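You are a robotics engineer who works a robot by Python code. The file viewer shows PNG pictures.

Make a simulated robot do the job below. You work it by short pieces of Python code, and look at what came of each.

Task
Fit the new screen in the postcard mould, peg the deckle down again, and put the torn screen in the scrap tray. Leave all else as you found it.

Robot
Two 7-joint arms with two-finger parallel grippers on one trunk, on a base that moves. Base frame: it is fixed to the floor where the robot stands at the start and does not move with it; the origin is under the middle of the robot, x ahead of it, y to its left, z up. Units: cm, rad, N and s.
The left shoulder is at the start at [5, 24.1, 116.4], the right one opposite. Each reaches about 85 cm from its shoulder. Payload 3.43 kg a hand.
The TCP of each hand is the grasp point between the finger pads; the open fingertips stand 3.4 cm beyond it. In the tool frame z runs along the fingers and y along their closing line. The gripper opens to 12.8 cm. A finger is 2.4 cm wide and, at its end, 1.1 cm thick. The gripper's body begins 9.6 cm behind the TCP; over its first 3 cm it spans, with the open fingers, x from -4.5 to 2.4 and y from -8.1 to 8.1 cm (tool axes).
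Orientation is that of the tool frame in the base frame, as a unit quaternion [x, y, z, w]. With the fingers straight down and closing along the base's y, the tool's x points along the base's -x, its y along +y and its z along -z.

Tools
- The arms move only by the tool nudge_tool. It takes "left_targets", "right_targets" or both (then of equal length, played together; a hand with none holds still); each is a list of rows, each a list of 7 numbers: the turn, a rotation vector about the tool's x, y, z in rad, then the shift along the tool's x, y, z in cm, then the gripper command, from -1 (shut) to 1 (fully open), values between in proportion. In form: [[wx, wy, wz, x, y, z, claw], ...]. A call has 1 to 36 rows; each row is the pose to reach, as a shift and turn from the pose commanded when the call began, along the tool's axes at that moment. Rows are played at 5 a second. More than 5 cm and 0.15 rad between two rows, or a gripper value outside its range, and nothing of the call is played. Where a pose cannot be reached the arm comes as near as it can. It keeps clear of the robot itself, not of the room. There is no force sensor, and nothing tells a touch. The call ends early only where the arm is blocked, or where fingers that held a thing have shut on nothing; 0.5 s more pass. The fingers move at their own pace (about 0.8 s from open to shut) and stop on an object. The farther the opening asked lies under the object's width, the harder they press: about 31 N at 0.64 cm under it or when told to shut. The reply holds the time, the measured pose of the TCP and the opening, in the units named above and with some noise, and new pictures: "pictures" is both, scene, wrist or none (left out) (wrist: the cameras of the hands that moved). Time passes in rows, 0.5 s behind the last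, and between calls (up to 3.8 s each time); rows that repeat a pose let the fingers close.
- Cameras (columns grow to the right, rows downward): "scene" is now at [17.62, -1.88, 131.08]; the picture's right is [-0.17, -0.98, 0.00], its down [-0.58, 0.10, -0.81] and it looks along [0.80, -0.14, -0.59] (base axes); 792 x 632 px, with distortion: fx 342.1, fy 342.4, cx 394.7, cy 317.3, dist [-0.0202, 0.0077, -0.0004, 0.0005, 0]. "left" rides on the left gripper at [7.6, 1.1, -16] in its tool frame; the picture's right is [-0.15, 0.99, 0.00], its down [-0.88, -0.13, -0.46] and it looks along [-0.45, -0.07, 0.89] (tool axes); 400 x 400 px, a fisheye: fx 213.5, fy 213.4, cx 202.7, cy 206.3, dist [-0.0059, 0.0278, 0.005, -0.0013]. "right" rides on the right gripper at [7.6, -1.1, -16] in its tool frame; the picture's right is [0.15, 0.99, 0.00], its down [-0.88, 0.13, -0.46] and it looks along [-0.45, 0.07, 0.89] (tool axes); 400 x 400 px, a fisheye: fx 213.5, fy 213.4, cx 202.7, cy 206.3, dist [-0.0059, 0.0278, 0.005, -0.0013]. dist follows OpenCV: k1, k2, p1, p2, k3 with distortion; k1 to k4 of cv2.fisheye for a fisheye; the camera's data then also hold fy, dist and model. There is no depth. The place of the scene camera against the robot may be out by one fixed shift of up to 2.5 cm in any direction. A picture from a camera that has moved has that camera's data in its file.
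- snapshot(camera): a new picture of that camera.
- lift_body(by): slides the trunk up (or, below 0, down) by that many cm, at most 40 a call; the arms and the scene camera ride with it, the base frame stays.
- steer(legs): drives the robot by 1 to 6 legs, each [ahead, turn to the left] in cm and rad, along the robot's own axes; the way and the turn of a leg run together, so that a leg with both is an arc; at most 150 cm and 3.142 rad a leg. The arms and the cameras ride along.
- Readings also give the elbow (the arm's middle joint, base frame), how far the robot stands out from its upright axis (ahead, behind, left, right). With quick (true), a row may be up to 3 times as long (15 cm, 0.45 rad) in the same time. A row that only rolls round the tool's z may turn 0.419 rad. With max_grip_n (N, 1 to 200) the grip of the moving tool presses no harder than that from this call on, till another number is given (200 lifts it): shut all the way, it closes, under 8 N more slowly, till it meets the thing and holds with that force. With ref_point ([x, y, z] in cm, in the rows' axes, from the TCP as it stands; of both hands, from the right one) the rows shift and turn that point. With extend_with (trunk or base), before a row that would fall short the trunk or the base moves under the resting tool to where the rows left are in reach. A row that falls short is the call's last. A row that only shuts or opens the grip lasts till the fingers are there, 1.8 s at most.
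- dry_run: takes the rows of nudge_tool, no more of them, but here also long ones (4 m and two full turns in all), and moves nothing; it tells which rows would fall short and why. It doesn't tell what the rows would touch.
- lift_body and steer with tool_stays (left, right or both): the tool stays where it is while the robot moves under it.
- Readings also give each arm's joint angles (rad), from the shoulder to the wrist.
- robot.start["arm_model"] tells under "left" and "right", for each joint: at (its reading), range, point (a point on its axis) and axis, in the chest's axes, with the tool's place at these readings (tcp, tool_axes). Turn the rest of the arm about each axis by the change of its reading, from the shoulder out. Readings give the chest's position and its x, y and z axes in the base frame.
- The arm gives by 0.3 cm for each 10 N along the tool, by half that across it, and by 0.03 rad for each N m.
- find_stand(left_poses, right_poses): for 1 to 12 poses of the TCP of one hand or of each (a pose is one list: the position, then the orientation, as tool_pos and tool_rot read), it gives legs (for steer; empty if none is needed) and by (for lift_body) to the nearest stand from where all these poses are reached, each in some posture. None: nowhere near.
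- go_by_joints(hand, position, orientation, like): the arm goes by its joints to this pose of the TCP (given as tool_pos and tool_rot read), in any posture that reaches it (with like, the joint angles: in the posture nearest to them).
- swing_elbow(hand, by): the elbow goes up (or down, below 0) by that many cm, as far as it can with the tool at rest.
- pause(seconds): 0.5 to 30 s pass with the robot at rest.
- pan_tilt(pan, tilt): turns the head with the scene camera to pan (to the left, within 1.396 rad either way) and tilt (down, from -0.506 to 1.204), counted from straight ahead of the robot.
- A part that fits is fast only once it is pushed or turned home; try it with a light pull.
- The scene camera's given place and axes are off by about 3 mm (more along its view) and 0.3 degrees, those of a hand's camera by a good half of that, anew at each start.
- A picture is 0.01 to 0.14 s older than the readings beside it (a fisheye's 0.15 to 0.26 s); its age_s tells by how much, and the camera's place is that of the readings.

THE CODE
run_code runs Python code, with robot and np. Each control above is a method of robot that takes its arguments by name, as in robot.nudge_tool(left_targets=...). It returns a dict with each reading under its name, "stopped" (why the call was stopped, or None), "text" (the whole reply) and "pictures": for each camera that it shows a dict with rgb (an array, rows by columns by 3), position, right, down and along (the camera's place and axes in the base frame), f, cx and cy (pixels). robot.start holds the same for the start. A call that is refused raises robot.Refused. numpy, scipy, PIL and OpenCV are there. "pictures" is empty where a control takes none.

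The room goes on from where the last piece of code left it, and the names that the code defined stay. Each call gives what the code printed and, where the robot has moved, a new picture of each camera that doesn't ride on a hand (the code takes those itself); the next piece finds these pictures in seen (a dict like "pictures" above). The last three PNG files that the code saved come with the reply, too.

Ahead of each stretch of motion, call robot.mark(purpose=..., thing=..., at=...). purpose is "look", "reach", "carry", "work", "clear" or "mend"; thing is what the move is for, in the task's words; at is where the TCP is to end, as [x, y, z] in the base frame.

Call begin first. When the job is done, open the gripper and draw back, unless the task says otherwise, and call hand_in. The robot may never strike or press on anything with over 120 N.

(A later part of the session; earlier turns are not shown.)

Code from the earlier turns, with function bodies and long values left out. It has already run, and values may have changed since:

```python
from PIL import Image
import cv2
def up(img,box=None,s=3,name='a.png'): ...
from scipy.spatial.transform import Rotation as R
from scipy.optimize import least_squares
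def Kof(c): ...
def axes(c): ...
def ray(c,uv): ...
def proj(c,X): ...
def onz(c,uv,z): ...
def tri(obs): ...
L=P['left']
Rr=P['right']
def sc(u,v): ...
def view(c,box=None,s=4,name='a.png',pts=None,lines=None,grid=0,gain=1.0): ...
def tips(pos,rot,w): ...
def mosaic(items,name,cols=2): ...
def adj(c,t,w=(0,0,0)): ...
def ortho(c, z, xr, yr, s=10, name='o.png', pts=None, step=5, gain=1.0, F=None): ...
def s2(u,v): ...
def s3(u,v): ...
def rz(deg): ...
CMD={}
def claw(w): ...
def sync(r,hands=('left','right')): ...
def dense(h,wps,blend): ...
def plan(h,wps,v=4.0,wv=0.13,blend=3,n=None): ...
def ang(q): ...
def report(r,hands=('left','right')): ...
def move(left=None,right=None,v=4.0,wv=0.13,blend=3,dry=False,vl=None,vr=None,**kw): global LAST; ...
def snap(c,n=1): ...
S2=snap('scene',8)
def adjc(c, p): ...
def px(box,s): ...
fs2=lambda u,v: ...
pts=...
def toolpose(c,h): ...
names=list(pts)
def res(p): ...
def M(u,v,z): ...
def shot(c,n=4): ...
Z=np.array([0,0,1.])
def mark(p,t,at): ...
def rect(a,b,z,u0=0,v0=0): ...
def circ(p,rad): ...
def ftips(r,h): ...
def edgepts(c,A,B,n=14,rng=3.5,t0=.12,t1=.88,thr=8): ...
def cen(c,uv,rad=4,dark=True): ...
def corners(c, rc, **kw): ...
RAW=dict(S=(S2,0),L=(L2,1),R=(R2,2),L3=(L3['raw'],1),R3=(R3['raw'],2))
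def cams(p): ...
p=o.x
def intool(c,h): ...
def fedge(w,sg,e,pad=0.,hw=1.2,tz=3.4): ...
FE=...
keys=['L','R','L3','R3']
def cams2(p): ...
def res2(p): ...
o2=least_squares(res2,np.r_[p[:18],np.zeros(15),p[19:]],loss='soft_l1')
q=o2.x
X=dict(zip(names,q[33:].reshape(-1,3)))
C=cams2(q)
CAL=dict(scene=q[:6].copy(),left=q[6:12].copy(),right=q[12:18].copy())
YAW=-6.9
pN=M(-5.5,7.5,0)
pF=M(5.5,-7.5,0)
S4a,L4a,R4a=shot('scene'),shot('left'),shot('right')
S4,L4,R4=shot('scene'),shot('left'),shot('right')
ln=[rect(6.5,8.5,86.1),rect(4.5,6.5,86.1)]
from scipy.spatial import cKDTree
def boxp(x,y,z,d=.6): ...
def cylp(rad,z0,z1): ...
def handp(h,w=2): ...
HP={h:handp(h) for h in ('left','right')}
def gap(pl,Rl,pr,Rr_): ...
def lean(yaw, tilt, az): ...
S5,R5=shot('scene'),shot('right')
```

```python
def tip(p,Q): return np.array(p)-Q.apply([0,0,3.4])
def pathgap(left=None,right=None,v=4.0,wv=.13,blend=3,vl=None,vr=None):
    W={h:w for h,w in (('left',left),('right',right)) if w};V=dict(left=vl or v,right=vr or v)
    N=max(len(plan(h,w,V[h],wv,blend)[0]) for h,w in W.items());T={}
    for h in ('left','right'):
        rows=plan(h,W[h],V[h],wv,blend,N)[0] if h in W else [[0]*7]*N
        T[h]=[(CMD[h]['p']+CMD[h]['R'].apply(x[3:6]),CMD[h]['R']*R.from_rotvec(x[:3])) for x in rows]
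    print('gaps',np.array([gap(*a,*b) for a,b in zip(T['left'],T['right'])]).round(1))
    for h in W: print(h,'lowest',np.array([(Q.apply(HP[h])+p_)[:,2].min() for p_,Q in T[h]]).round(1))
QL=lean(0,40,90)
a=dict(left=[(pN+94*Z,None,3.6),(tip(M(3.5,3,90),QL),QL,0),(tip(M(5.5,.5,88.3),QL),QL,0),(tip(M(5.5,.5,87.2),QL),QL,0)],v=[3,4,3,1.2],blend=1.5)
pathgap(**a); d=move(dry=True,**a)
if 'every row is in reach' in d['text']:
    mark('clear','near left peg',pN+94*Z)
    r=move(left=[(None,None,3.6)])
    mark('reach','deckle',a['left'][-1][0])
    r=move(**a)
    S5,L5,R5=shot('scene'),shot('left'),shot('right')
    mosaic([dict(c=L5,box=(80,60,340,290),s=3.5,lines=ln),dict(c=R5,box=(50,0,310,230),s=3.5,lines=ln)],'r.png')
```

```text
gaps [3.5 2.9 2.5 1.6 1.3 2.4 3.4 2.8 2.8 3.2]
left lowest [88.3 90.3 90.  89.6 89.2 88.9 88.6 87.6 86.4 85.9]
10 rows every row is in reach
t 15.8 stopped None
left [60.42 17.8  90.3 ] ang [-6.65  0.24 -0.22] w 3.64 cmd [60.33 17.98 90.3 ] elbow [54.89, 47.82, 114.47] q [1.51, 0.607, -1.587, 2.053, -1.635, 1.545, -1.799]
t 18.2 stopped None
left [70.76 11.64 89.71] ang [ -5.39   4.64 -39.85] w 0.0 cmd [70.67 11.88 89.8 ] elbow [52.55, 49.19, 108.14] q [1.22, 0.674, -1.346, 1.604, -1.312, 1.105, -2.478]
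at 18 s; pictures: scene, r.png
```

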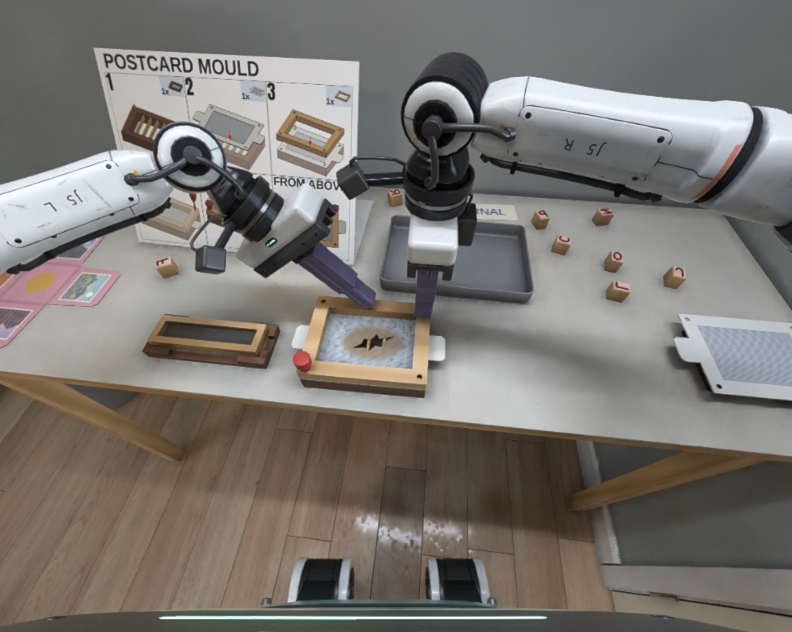

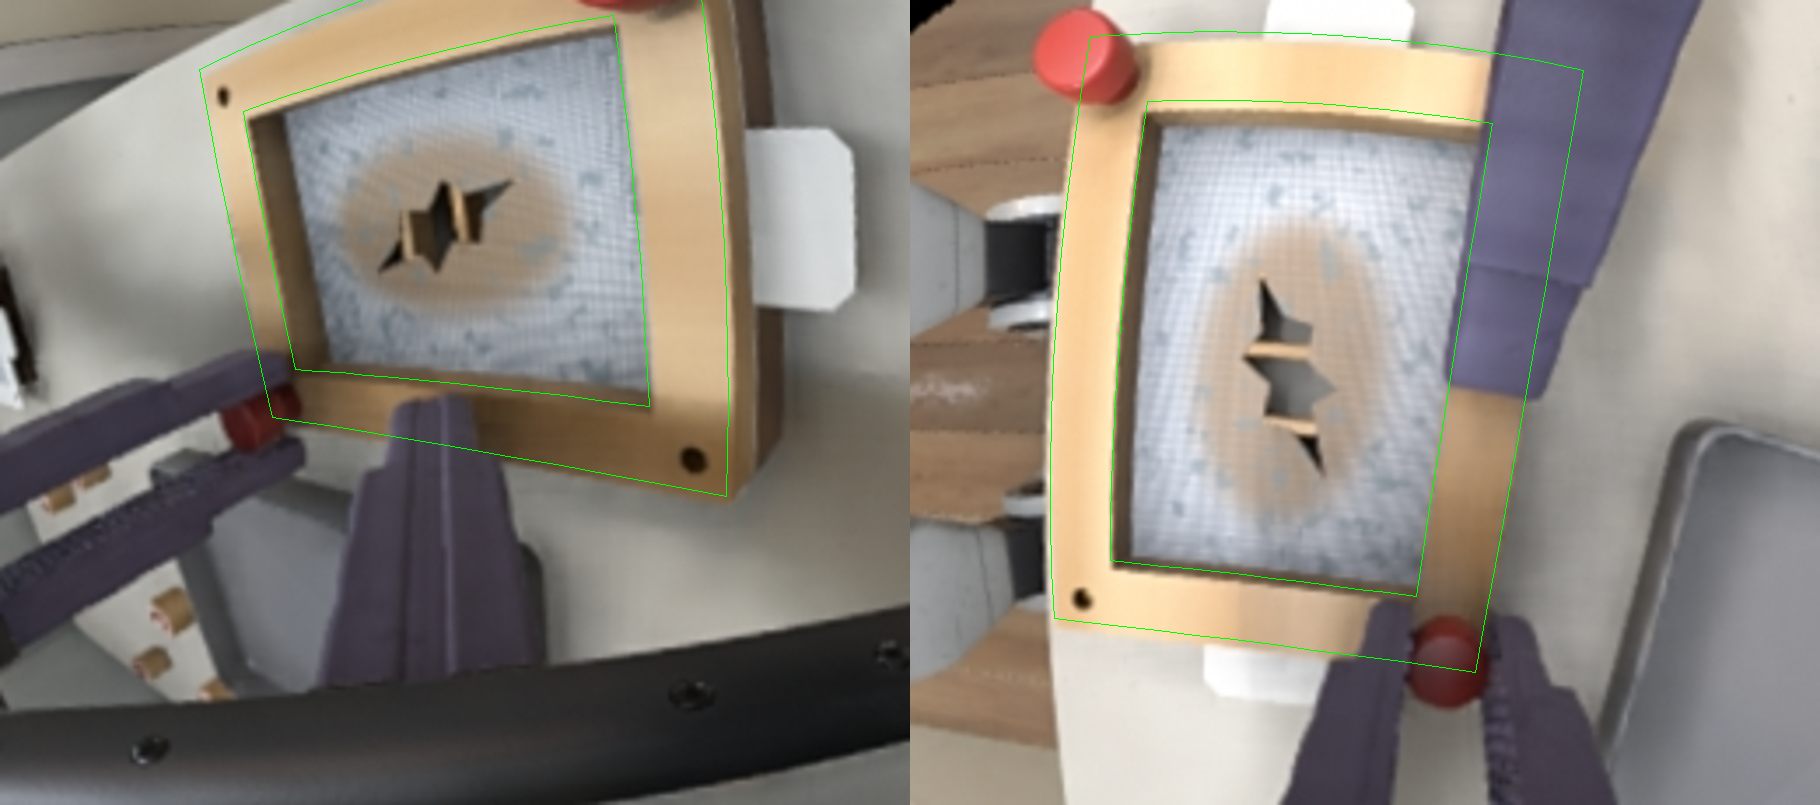

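```python
mark('work','deckle (hold down)',tip(M(5.4,.5,86.3),QL))
r=move(left=[(tip(M(5.4,.5,86.3),QL),QL,0)],v=.5)
mark('work','far right peg',pF+91.8*Z)
r=move(right=[(pF+91.8*Z,None,0)],v=.45); report(r)
S6,L6,R6=shot('scene'),shot('left'),shot('right')
mosaic([dict(c=L6,box=(80,60,340,290),s=3.5,lines=ln),dict(c=R6,box=(50,0,310,230),s=3.5,lines=ln)],'r.png')
mosaic([dict(c=c,box=(120,140,230,220),s=8,gain=1.5) for c in (L5,L6)],'l.png')
view(S6,(260,260,470,410),5,'s.png',lines=ln)
```

```text
t 18.9 stopped None
left [70.53 11.6  89.59] ang [ -5.57   4.49 -40.25] w 0.0 cmd [70.57 11.89 88.9 ] elbow [52.69, 49.53, 107.96] q [1.21, 0.675, -1.342, 1.602, -1.311, 1.096, -2.489]
t 20.2 stopped None
right [69.42  1.72 91.87] ang [-96.65  -0.32  -0.02] w 2.05 cmd [69.45  1.76 91.8 ] elbow [56.97, -25.71, 114.11] q [1.485, 0.354, -1.496, 1.595, -1.655, 1.618, -0.234]
t 20.2 stopped None
left [70.53 11.58 89.59] ang [ -5.64   4.63 -40.24] w 0.0 cmd [70.57 11.89 88.9 ] elbow [52.69, 49.53, 107.96] q [1.21, 0.675, -1.342, 1.6, -1.309, 1.098, -2.491]
right [69.42  1.72 91.87] ang [-96.65  -0.32  -0.02] w 2.05 cmd [69.45  1.76 91.8 ] elbow [56.97, -25.71, 114.11] q [1.485, 0.354, -1.496, 1.595, -1.655, 1.618, -0.234]
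at 20 s; pictures: scene, r.png, l.png, s.png
```

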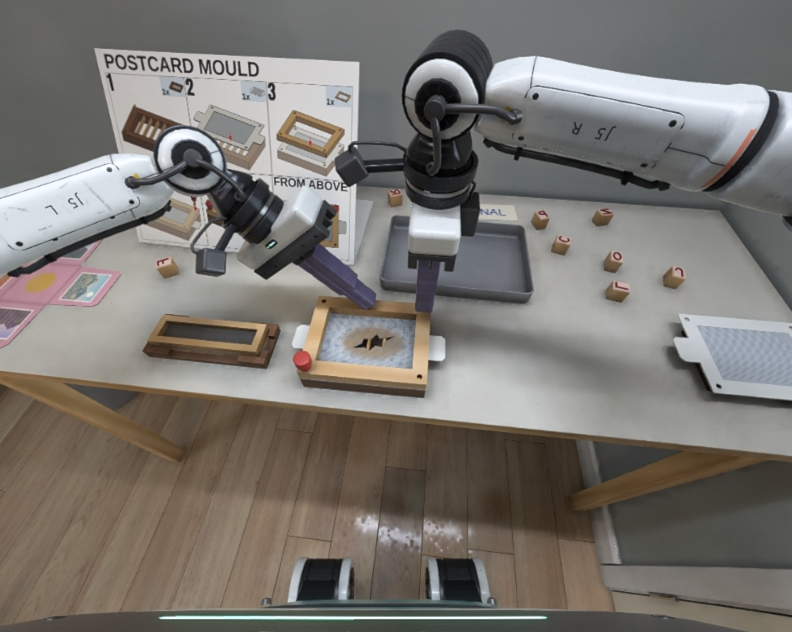

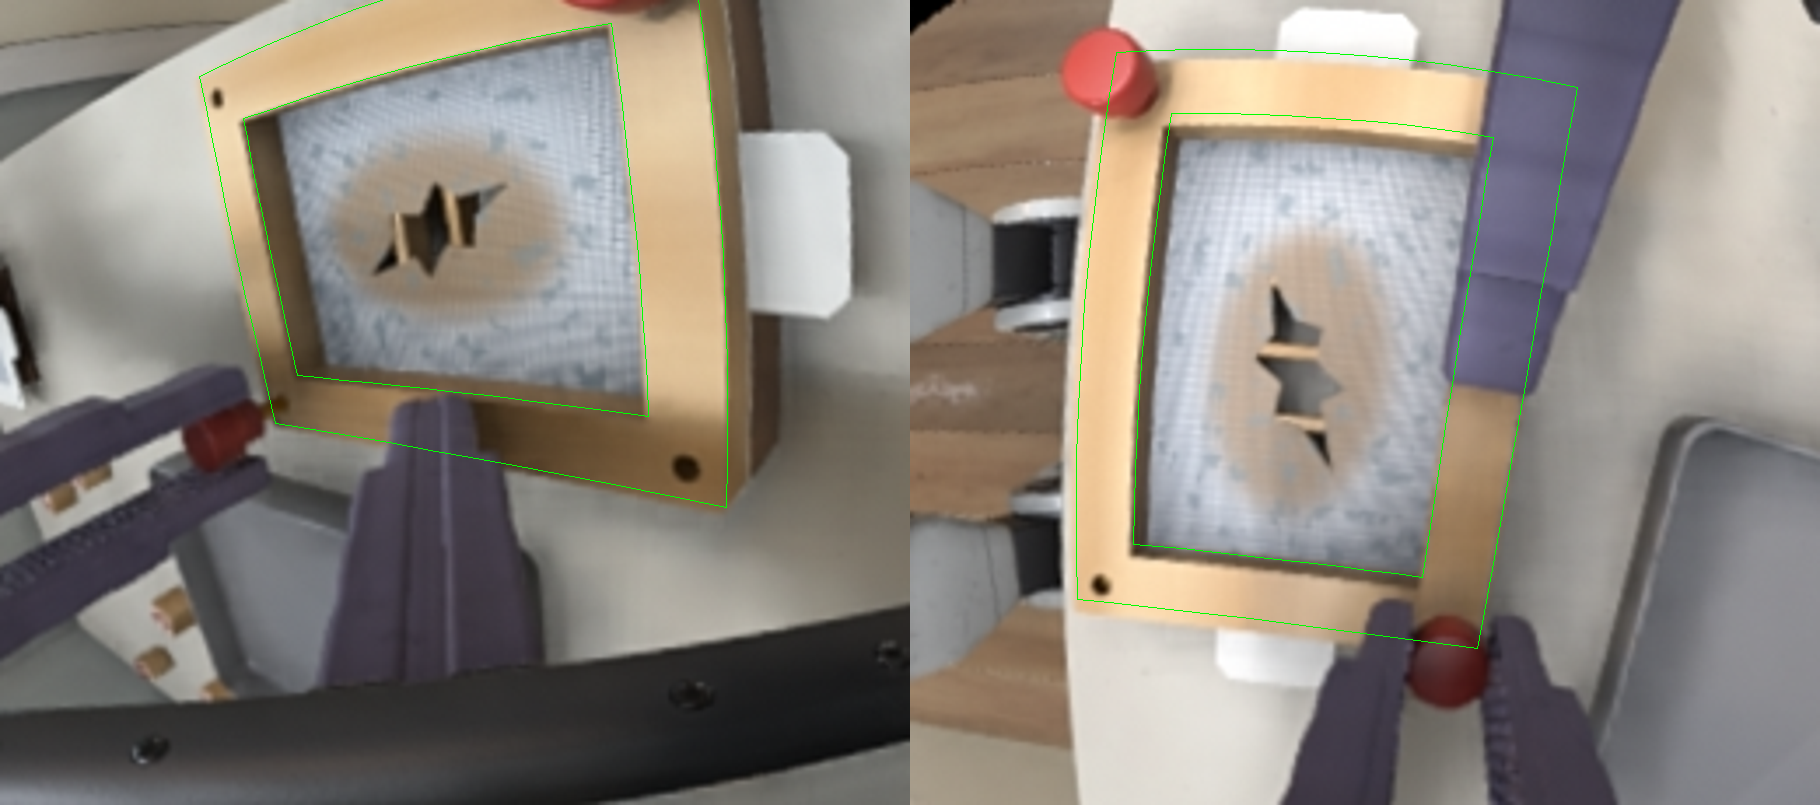

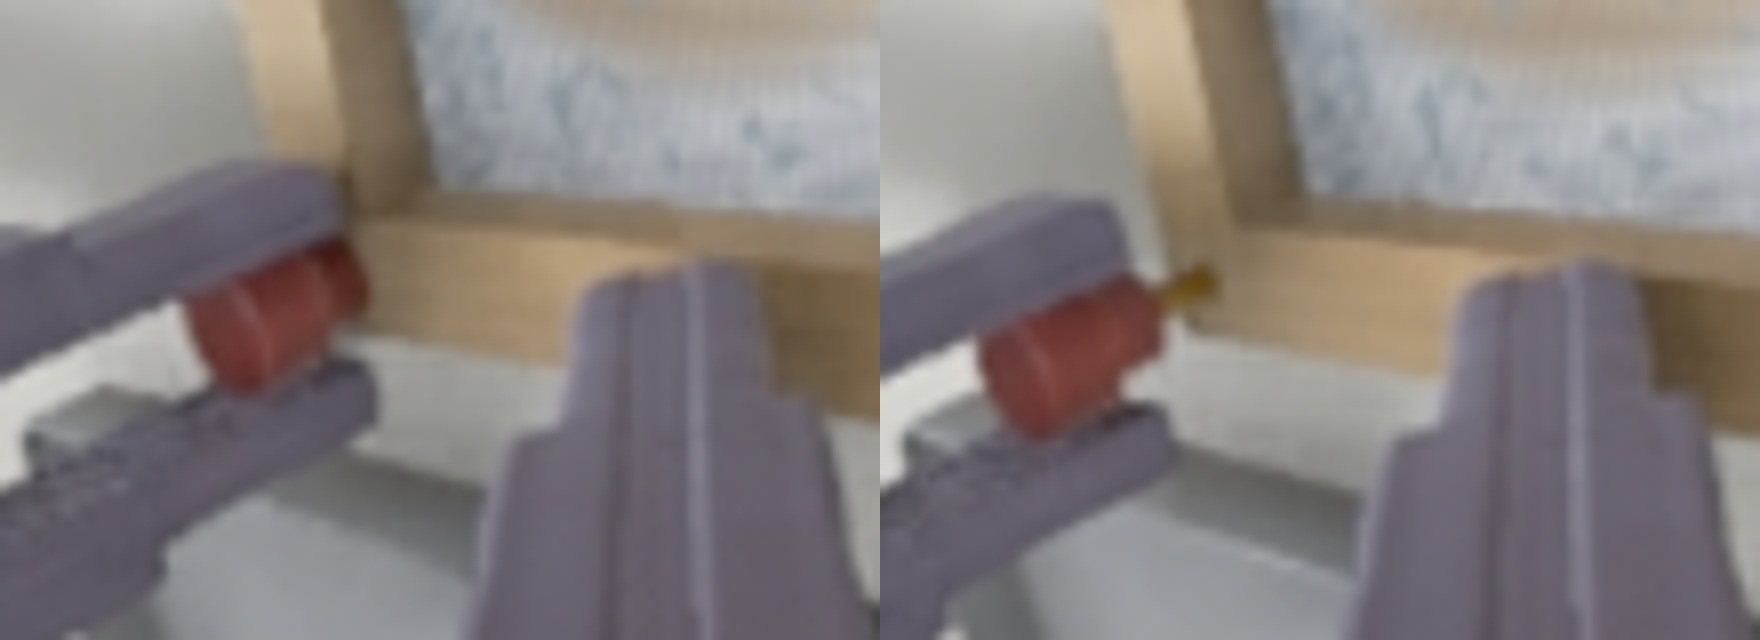

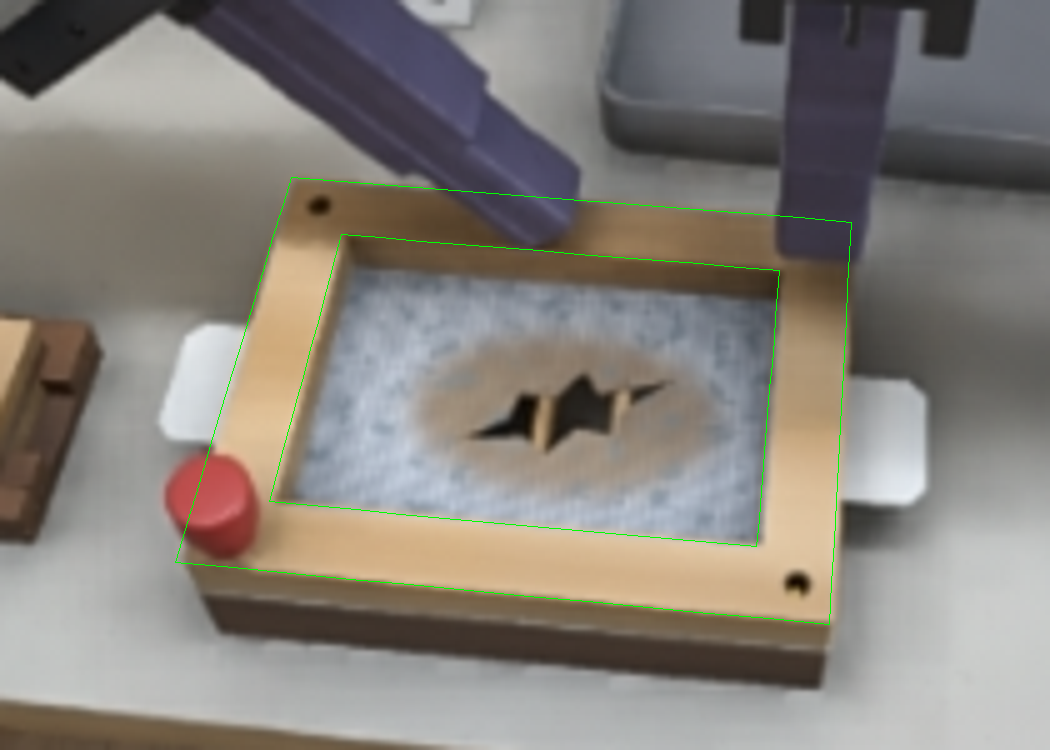

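```python
mark('clear','far right peg',pF+91.8*Z)
r=move(right=[(None,None,3.6)]); report(r)
S7,L7,R7=shot('scene'),shot('left'),shot('right')
mosaic([dict(c=c,box=(110,140,190,220),s=7,gain=1.5) for c in (L5,L6,L7)],'l.png',cols=3)
```

```text
t 21.5 stopped None
right [69.39  1.74 91.92] ang [-96.65   0.09  -0.08] w 3.65 cmd [69.45  1.76 91.8 ] elbow [57.2, -25.75, 114.1] q [1.485, 0.351, -1.494, 1.588, -1.648, 1.621, -0.237]
t 21.5 stopped None
left [70.53 11.58 89.59] ang [ -5.6    4.37 -40.21] w 0.0 cmd [70.57 11.89 88.9 ] elbow [52.69, 49.53, 107.96] q [1.21, 0.675, -1.342, 1.6, -1.309, 1.098, -2.491]
right [69.39  1.74 91.92] ang [-96.65   0.09  -0.08] w 3.65 cmd [69.45  1.76 91.8 ] elbow [57.2, -25.75, 114.1] q [1.485, 0.351, -1.494, 1.588, -1.648, 1.621, -0.237]
at 22 s; pictures: scene, l.png
```

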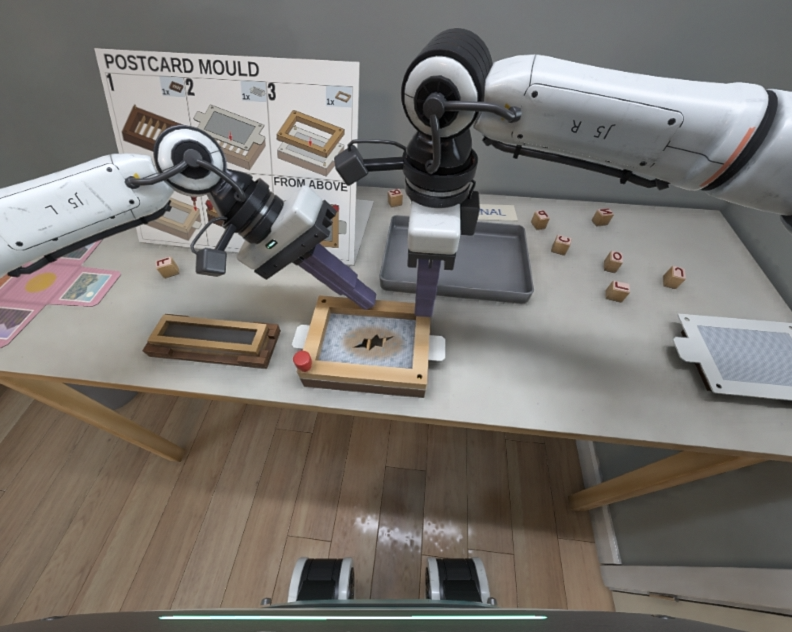

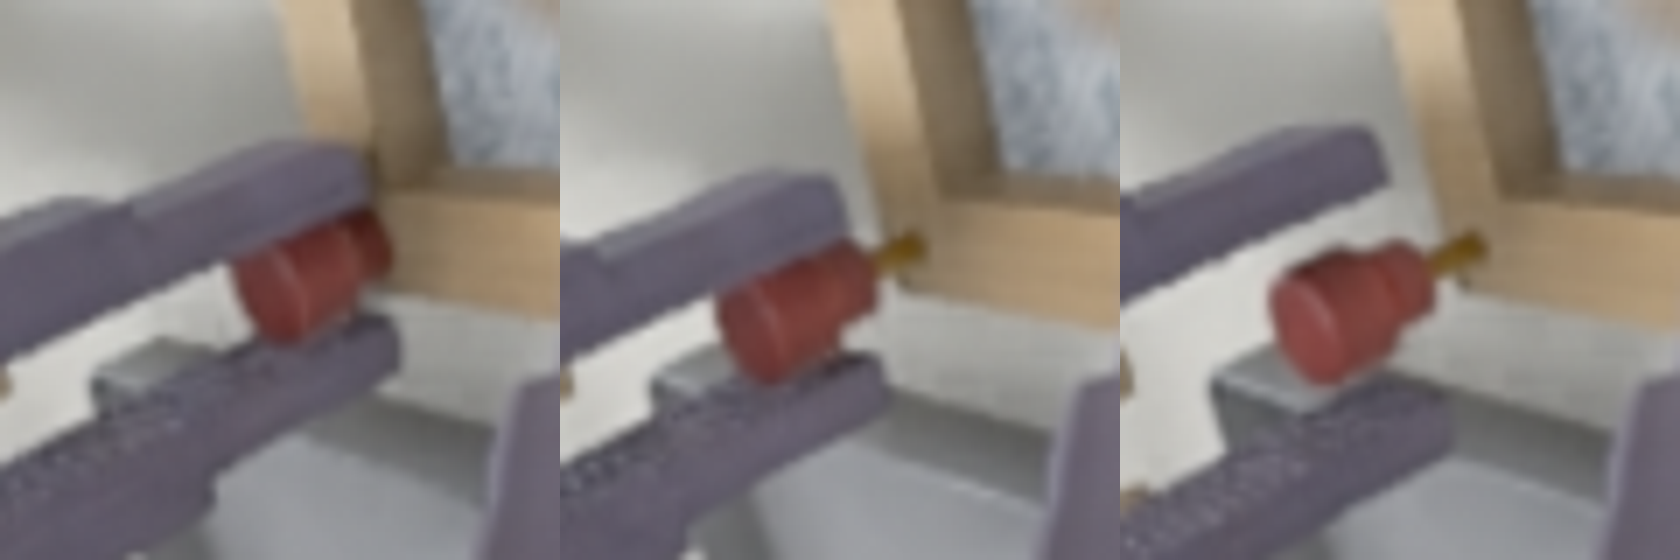

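```python
mosaic([dict(c=c,box=(170,155,240,215),s=8,gain=1.5,grid=10,lines=[circ(pF+z*Z,1.1)]) for c,z in ((R5,88.5),(R6,90),(R7,90))],'r.png',cols=3)
src=np.float32([[94,47.5],[358.5,61.5],[353.5,264],[139,241]]);dst=np.float32([[0,0],[1600,0],[1600,1150],[0,1150]])
Hm=cv2.getPerspectiveTransform(src,dst)
Image.fromarray(np.clip(cv2.warpPerspective(S2['rgb'].astype(np.float32),Hm,(1600,1150),flags=cv2.INTER_LANCZOS4),0,255).astype(np.uint8)).save('card.png')
view(S2,(128,160,210,225),16,'s.png')
```

```text
at 22 s; pictures: r.png, card.png, s.png
```

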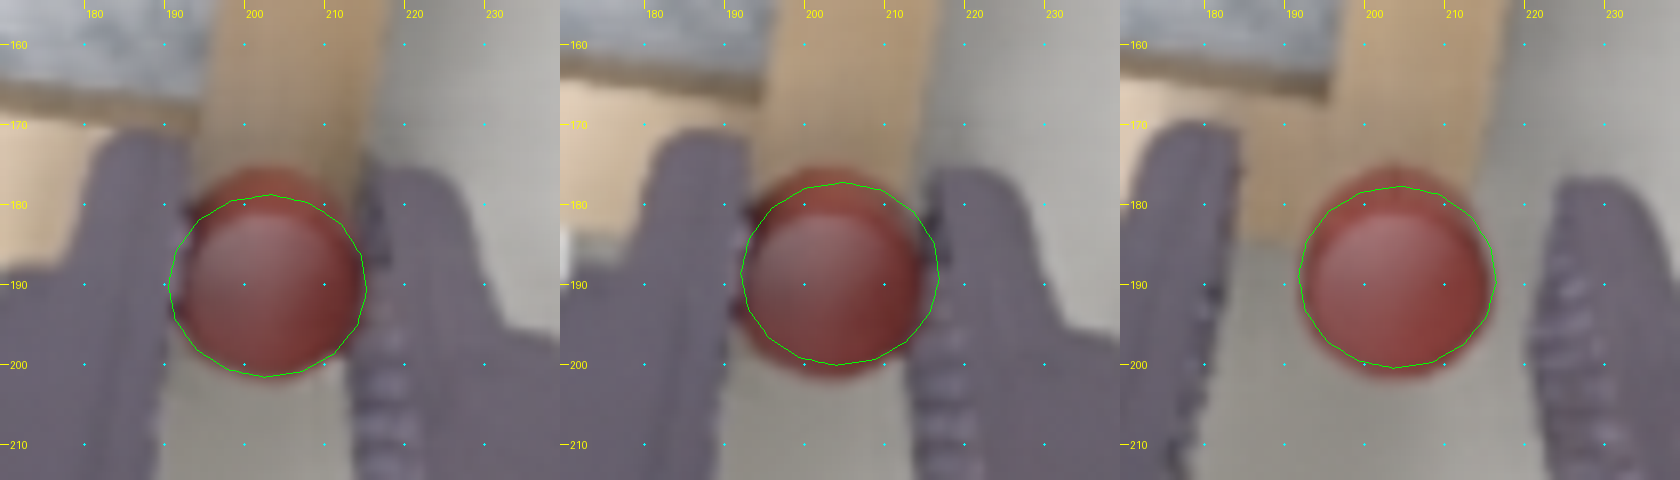

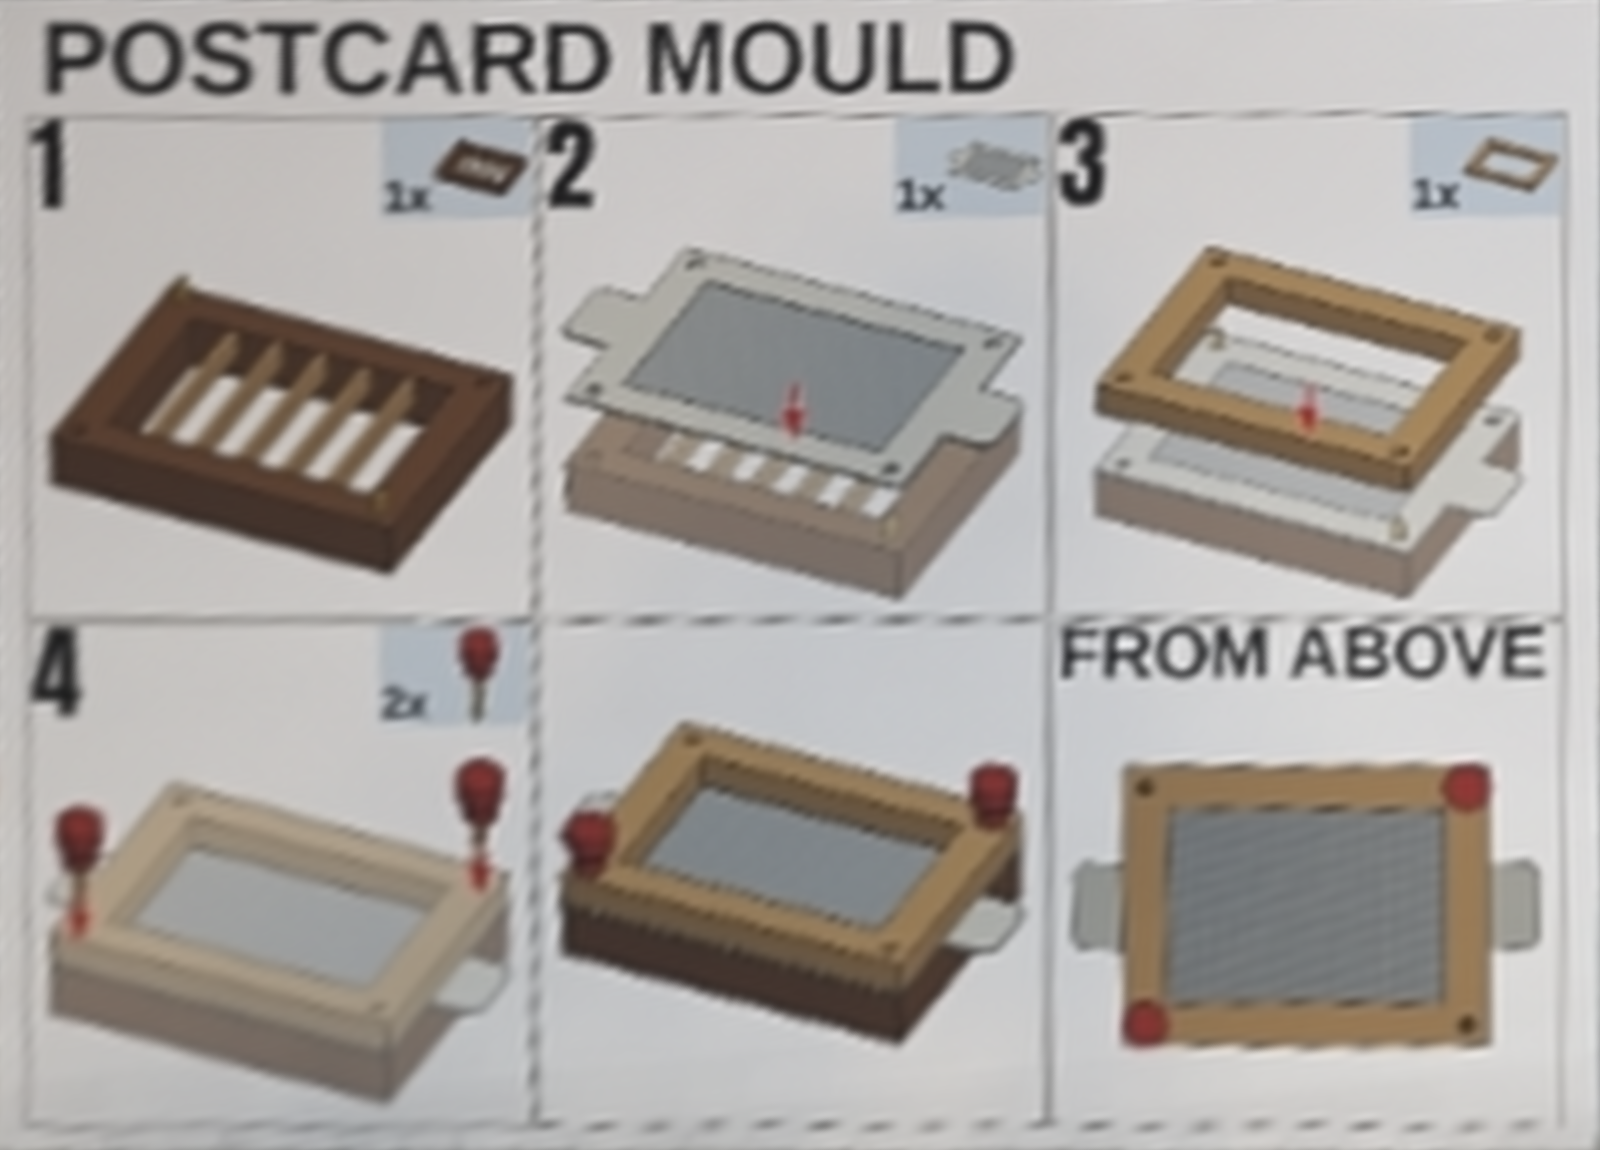

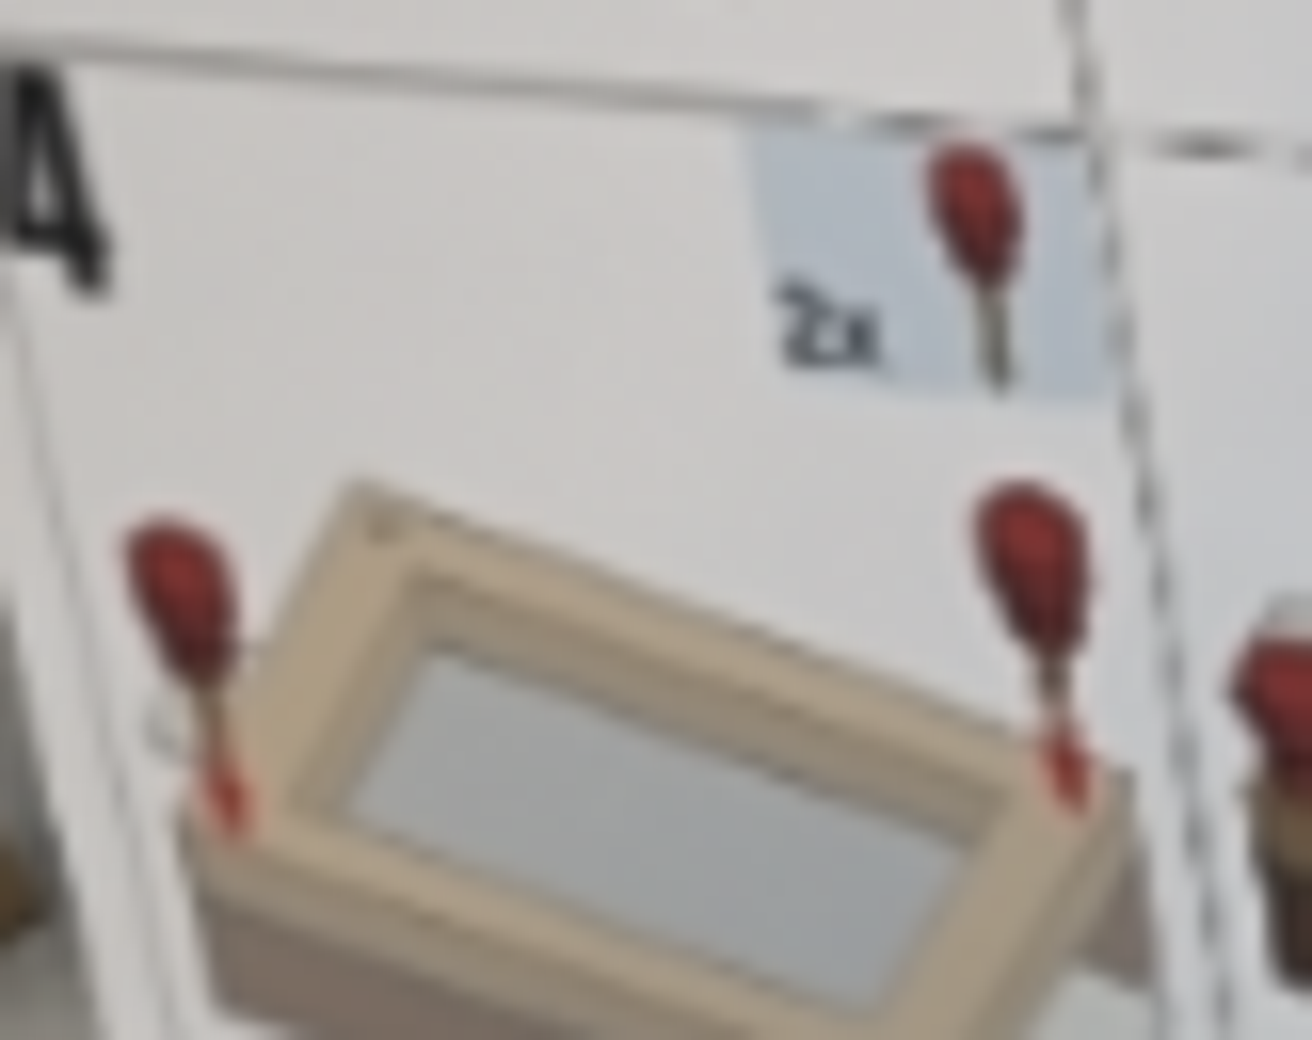

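```python
mark('work','far right peg',pF+92.6*Z)
r=move(right=[(None,None,0)])
r=move(right=[(pF+92.55*Z,None,0)],v=.4)
S7,L7b,R7=shot('scene'),shot('left'),shot('right')
mosaic([dict(c=c,box=(110,140,190,220),s=9,gain=1.5) for c in (L7,L7b)],'l.png',cols=2)
```

```text
t 22.3 stopped None
right [69.42  1.75 91.85] ang [-96.65   0.09  -0.08] w 2.03 cmd [69.45  1.76 91.8 ] elbow [57.17, -25.5, 113.65] q [1.485, 0.351, -1.494, 1.587, -1.649, 1.62, -0.237]
t 23.2 stopped None
right [69.55  1.58 92.52] ang [-96.65   0.    -0.  ] w 2.03 cmd [69.45  1.76 92.55] elbow [57.21, -25.54, 114.59] q [1.497, 0.354, -1.485, 1.59, -1.639, 1.632, -0.239]
at 23 s; pictures: scene, l.png
```

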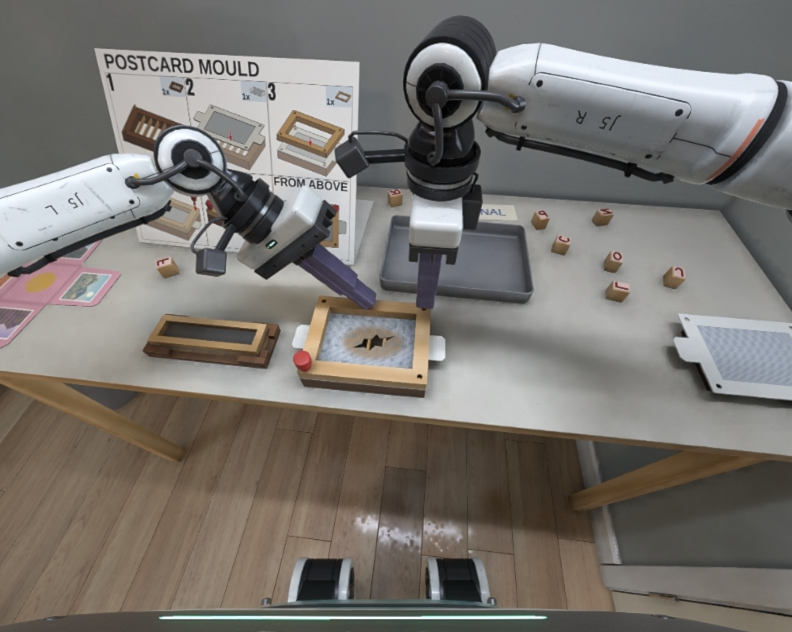

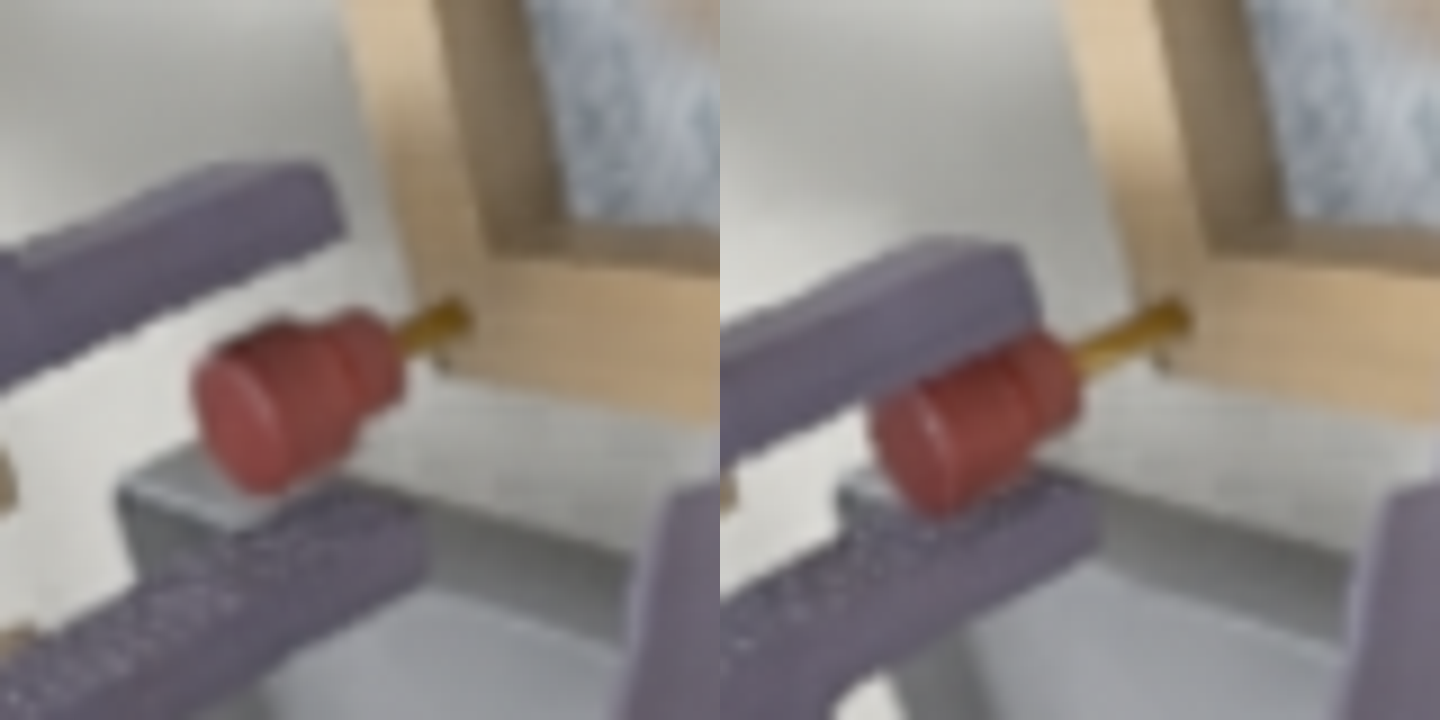

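```python
mark('clear','far right peg',pF+92.55*Z)
r=move(right=[(None,None,3.3)])
S8,L8,R8=shot('scene'),shot('left'),shot('right')
mosaic([dict(c=c,box=(110,140,190,220),s=7,gain=1.5) for c in (L7,L7b,L8)],'l.png',cols=3)
mosaic([dict(c=c,box=(170,155,240,215),s=8,gain=1.5,grid=10,lines=[circ(pF+z*Z,1.1)]) for c,z in ((R7,90.7),(R8,90.7))],'r.png',cols=2)
```

```text
t 24.0 stopped None
right [69.5   1.61 92.55] ang [-96.65  -0.16  -0.01] w 3.3 cmd [69.45  1.76 92.55] elbow [57.44, -25.65, 114.51] q [1.497, 0.354, -1.485, 1.592, -1.639, 1.632, -0.236]
at 24 s; pictures: scene, l.png, r.png
```

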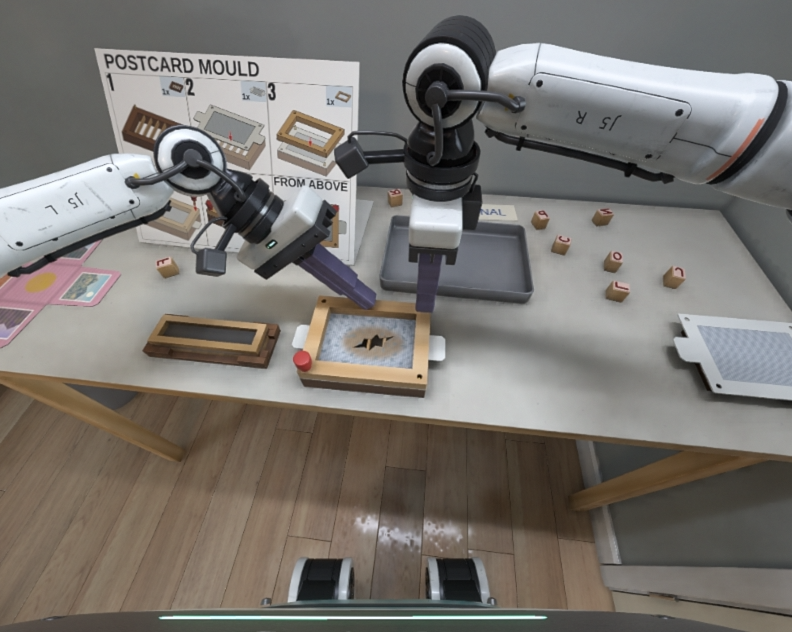

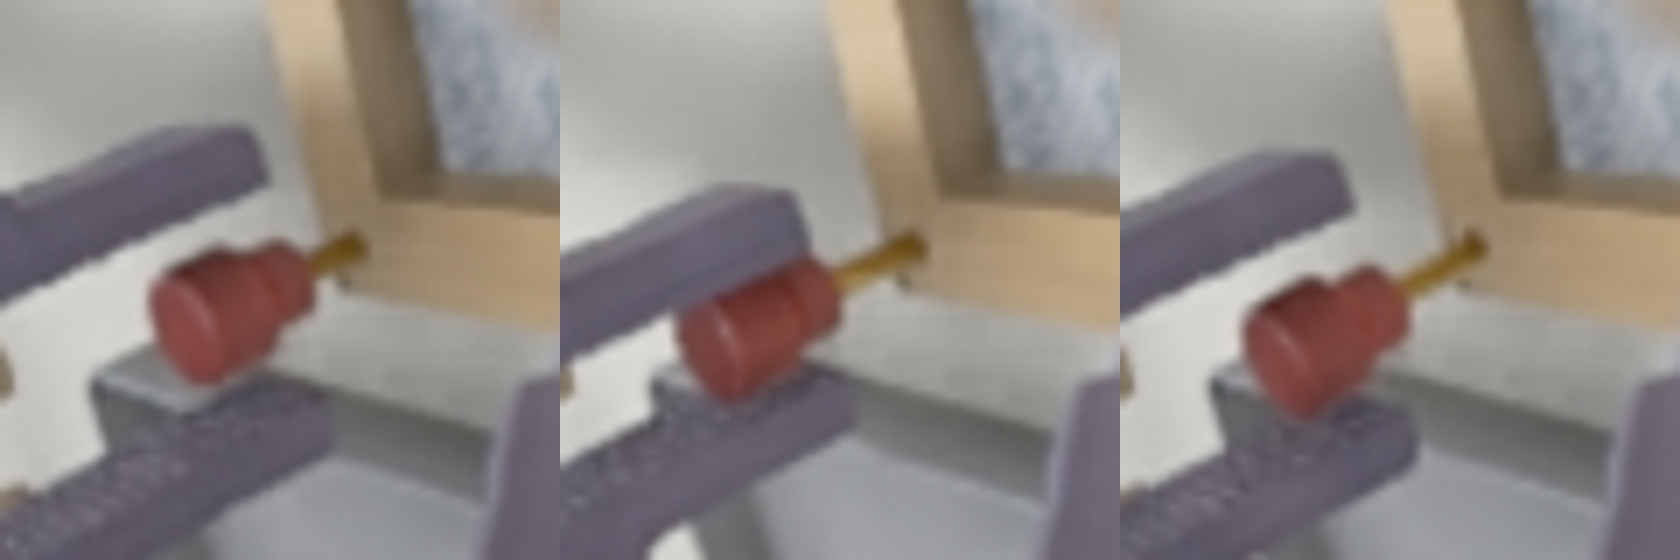

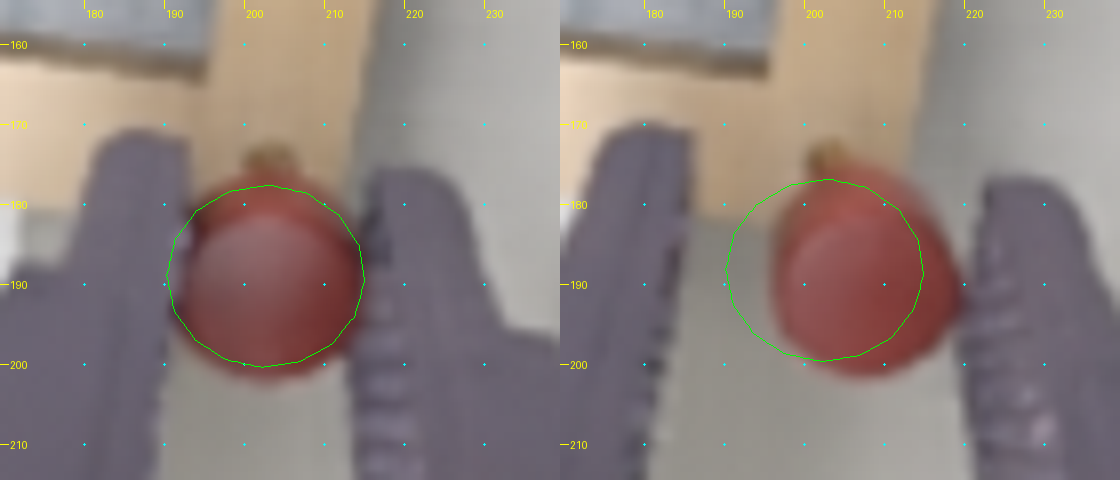

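```python
L9,R9=shot('left'),shot('right')
mosaic([dict(c=c,box=(110,140,190,220),s=7,gain=1.5) for c in (L7,L8,L9)],'l.png',cols=3)
mosaic([dict(c=c,box=(170,155,240,215),s=8,gain=1.5,grid=10,lines=[circ(pF+z*Z,1.1)]) for c,z in ((R8,90.7),(R9,90.7))],'r.png',cols=2)
```

```text
at 24 s; pictures: l.png, r.png
```

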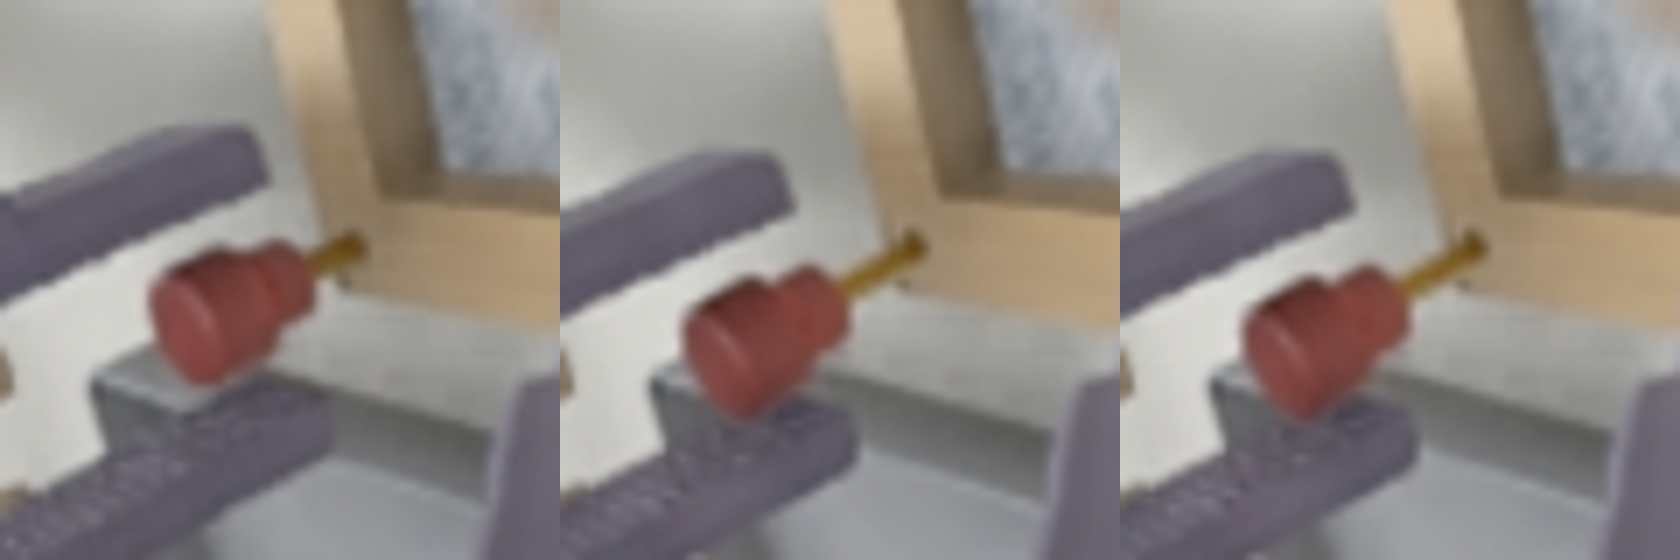

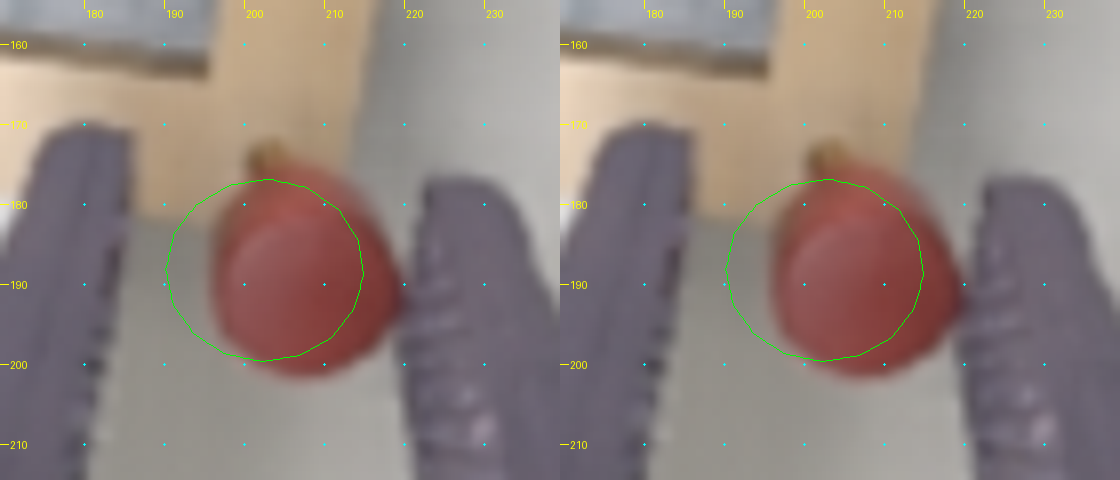

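```python
def fitpose(Pw,Pl):
    Pw=np.array(Pw)[:,:2];Pl=np.array(Pl,float);a=Pw-Pw.mean(0);b=Pl-Pl.mean(0)
    th=np.arctan2(np.sum(b[:,0]*a[:,1]-b[:,1]*a[:,0]),np.sum(a*b));Rm=np.array([[np.cos(th),-np.sin(th)],[np.sin(th),np.cos(th)]])
    return Pw.mean(0)-Rm@Pl.mean(0),np.degrees(th),np.linalg.norm(a)/np.linalg.norm(b)
def deckle_scene(c,z=86.13):
    H=[(5.5,7.5),(-5.5,-7.5)]
    return fitpose([onz(c,cen(c,proj(c,M(*h,z))),z) for h in H],H)
print(deckle_scene(adjc(S2,CAL['scene'])),deckle_scene(S8))
c_,YAW,_=deckle_scene(S8);MC=np.r_[c_,0];pN=M(-5.5,7.5,0);pF0=pF;pF=M(5.5,-7.5,0)
QR=lean(-90,35,-90)
a=dict(left=[(tip(M(5.4,1.5,89),QL),QL,0),(M(-3.5,8,95),rz(YAW),3.8),(pN+93.5*Z,None,3.8),(pN+90.4*Z+[0,.12,0],None,3.8)],
       right=[(pF0+96.5*Z,None,4.6),(tip(M(0,-7.5,93),QR),QR,0),(tip(M(-5.5,-1.5,89),QR),QR,0),(tip(M(-5.4,-1,87.4),QR),QR,0)],vl=[2.5,4,3,1.6],vr=[2.5,4,3.5,1.2],blend=1.2)
pathgap(**a); d=move(dry=True,**a)
```

```text
(array([64.89,  9.86]), np.float64(-6.7513652981379355), np.float64(0.9989950506938444)) (array([64.9 ,  9.74]), np.float64(-6.639164351292275), np.float64(0.9985737577530093))
gaps [ 5.6  6.2  7.2  8.3  9.3 10.2 10.7  9.6  7.   4.9  4.7  4.7]
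left lowest [85.9 87.6 88.2 88.8 89.4 90.  90.7 91.3 90.4 89.  87.7 87. ]
right lowest [90.3 92.6 92.9 92.7 92.5 92.4 92.3 91.2 89.7 88.2 87.2 86.7]
12 rows every row is in reach
at 24 s; pictures: scene
```

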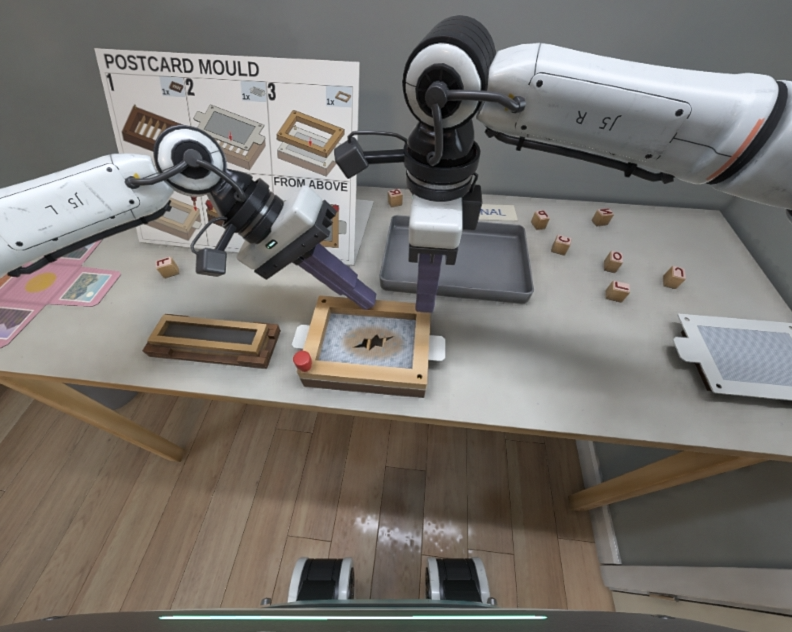

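```python
mark('reach','near left peg and deckle',pN+90.4*Z)
r=move(**a)
S9,L9,R9=shot('scene'),shot('left'),shot('right')
ln=[rect(6.5,8.5,86.13),rect(4.5,6.5,86.13)]
mosaic([dict(c=L9,box=(40,100,300,330),s=3.5,lines=ln),dict(c=R9,box=(90,50,350,280),s=3.5,lines=ln)],'r.png')
view(S9,(260,260,470,410),5,'s.png',lines=ln)
```

```text
t 27.6 stopped None
left [60.34 17.72 90.35] ang [-6.54 -0.11 -0.12] w 3.64 cmd [60.3  17.95 90.4 ] elbow [55.22, 47.35, 115.42] q [1.524, 0.604, -1.604, 2.054, -1.634, 1.532, -1.787]
right [59.25  7.36 90.16] ang [-95.5   -3.6   34.95] w 0.0 cmd [59.19  7.44 90.19] elbow [50.67, -35.13, 106.56] q [1.159, 0.696, -1.368, 2.152, -1.826, 1.075, -0.073]
at 28 s; pictures: scene, r.png, s.png
```

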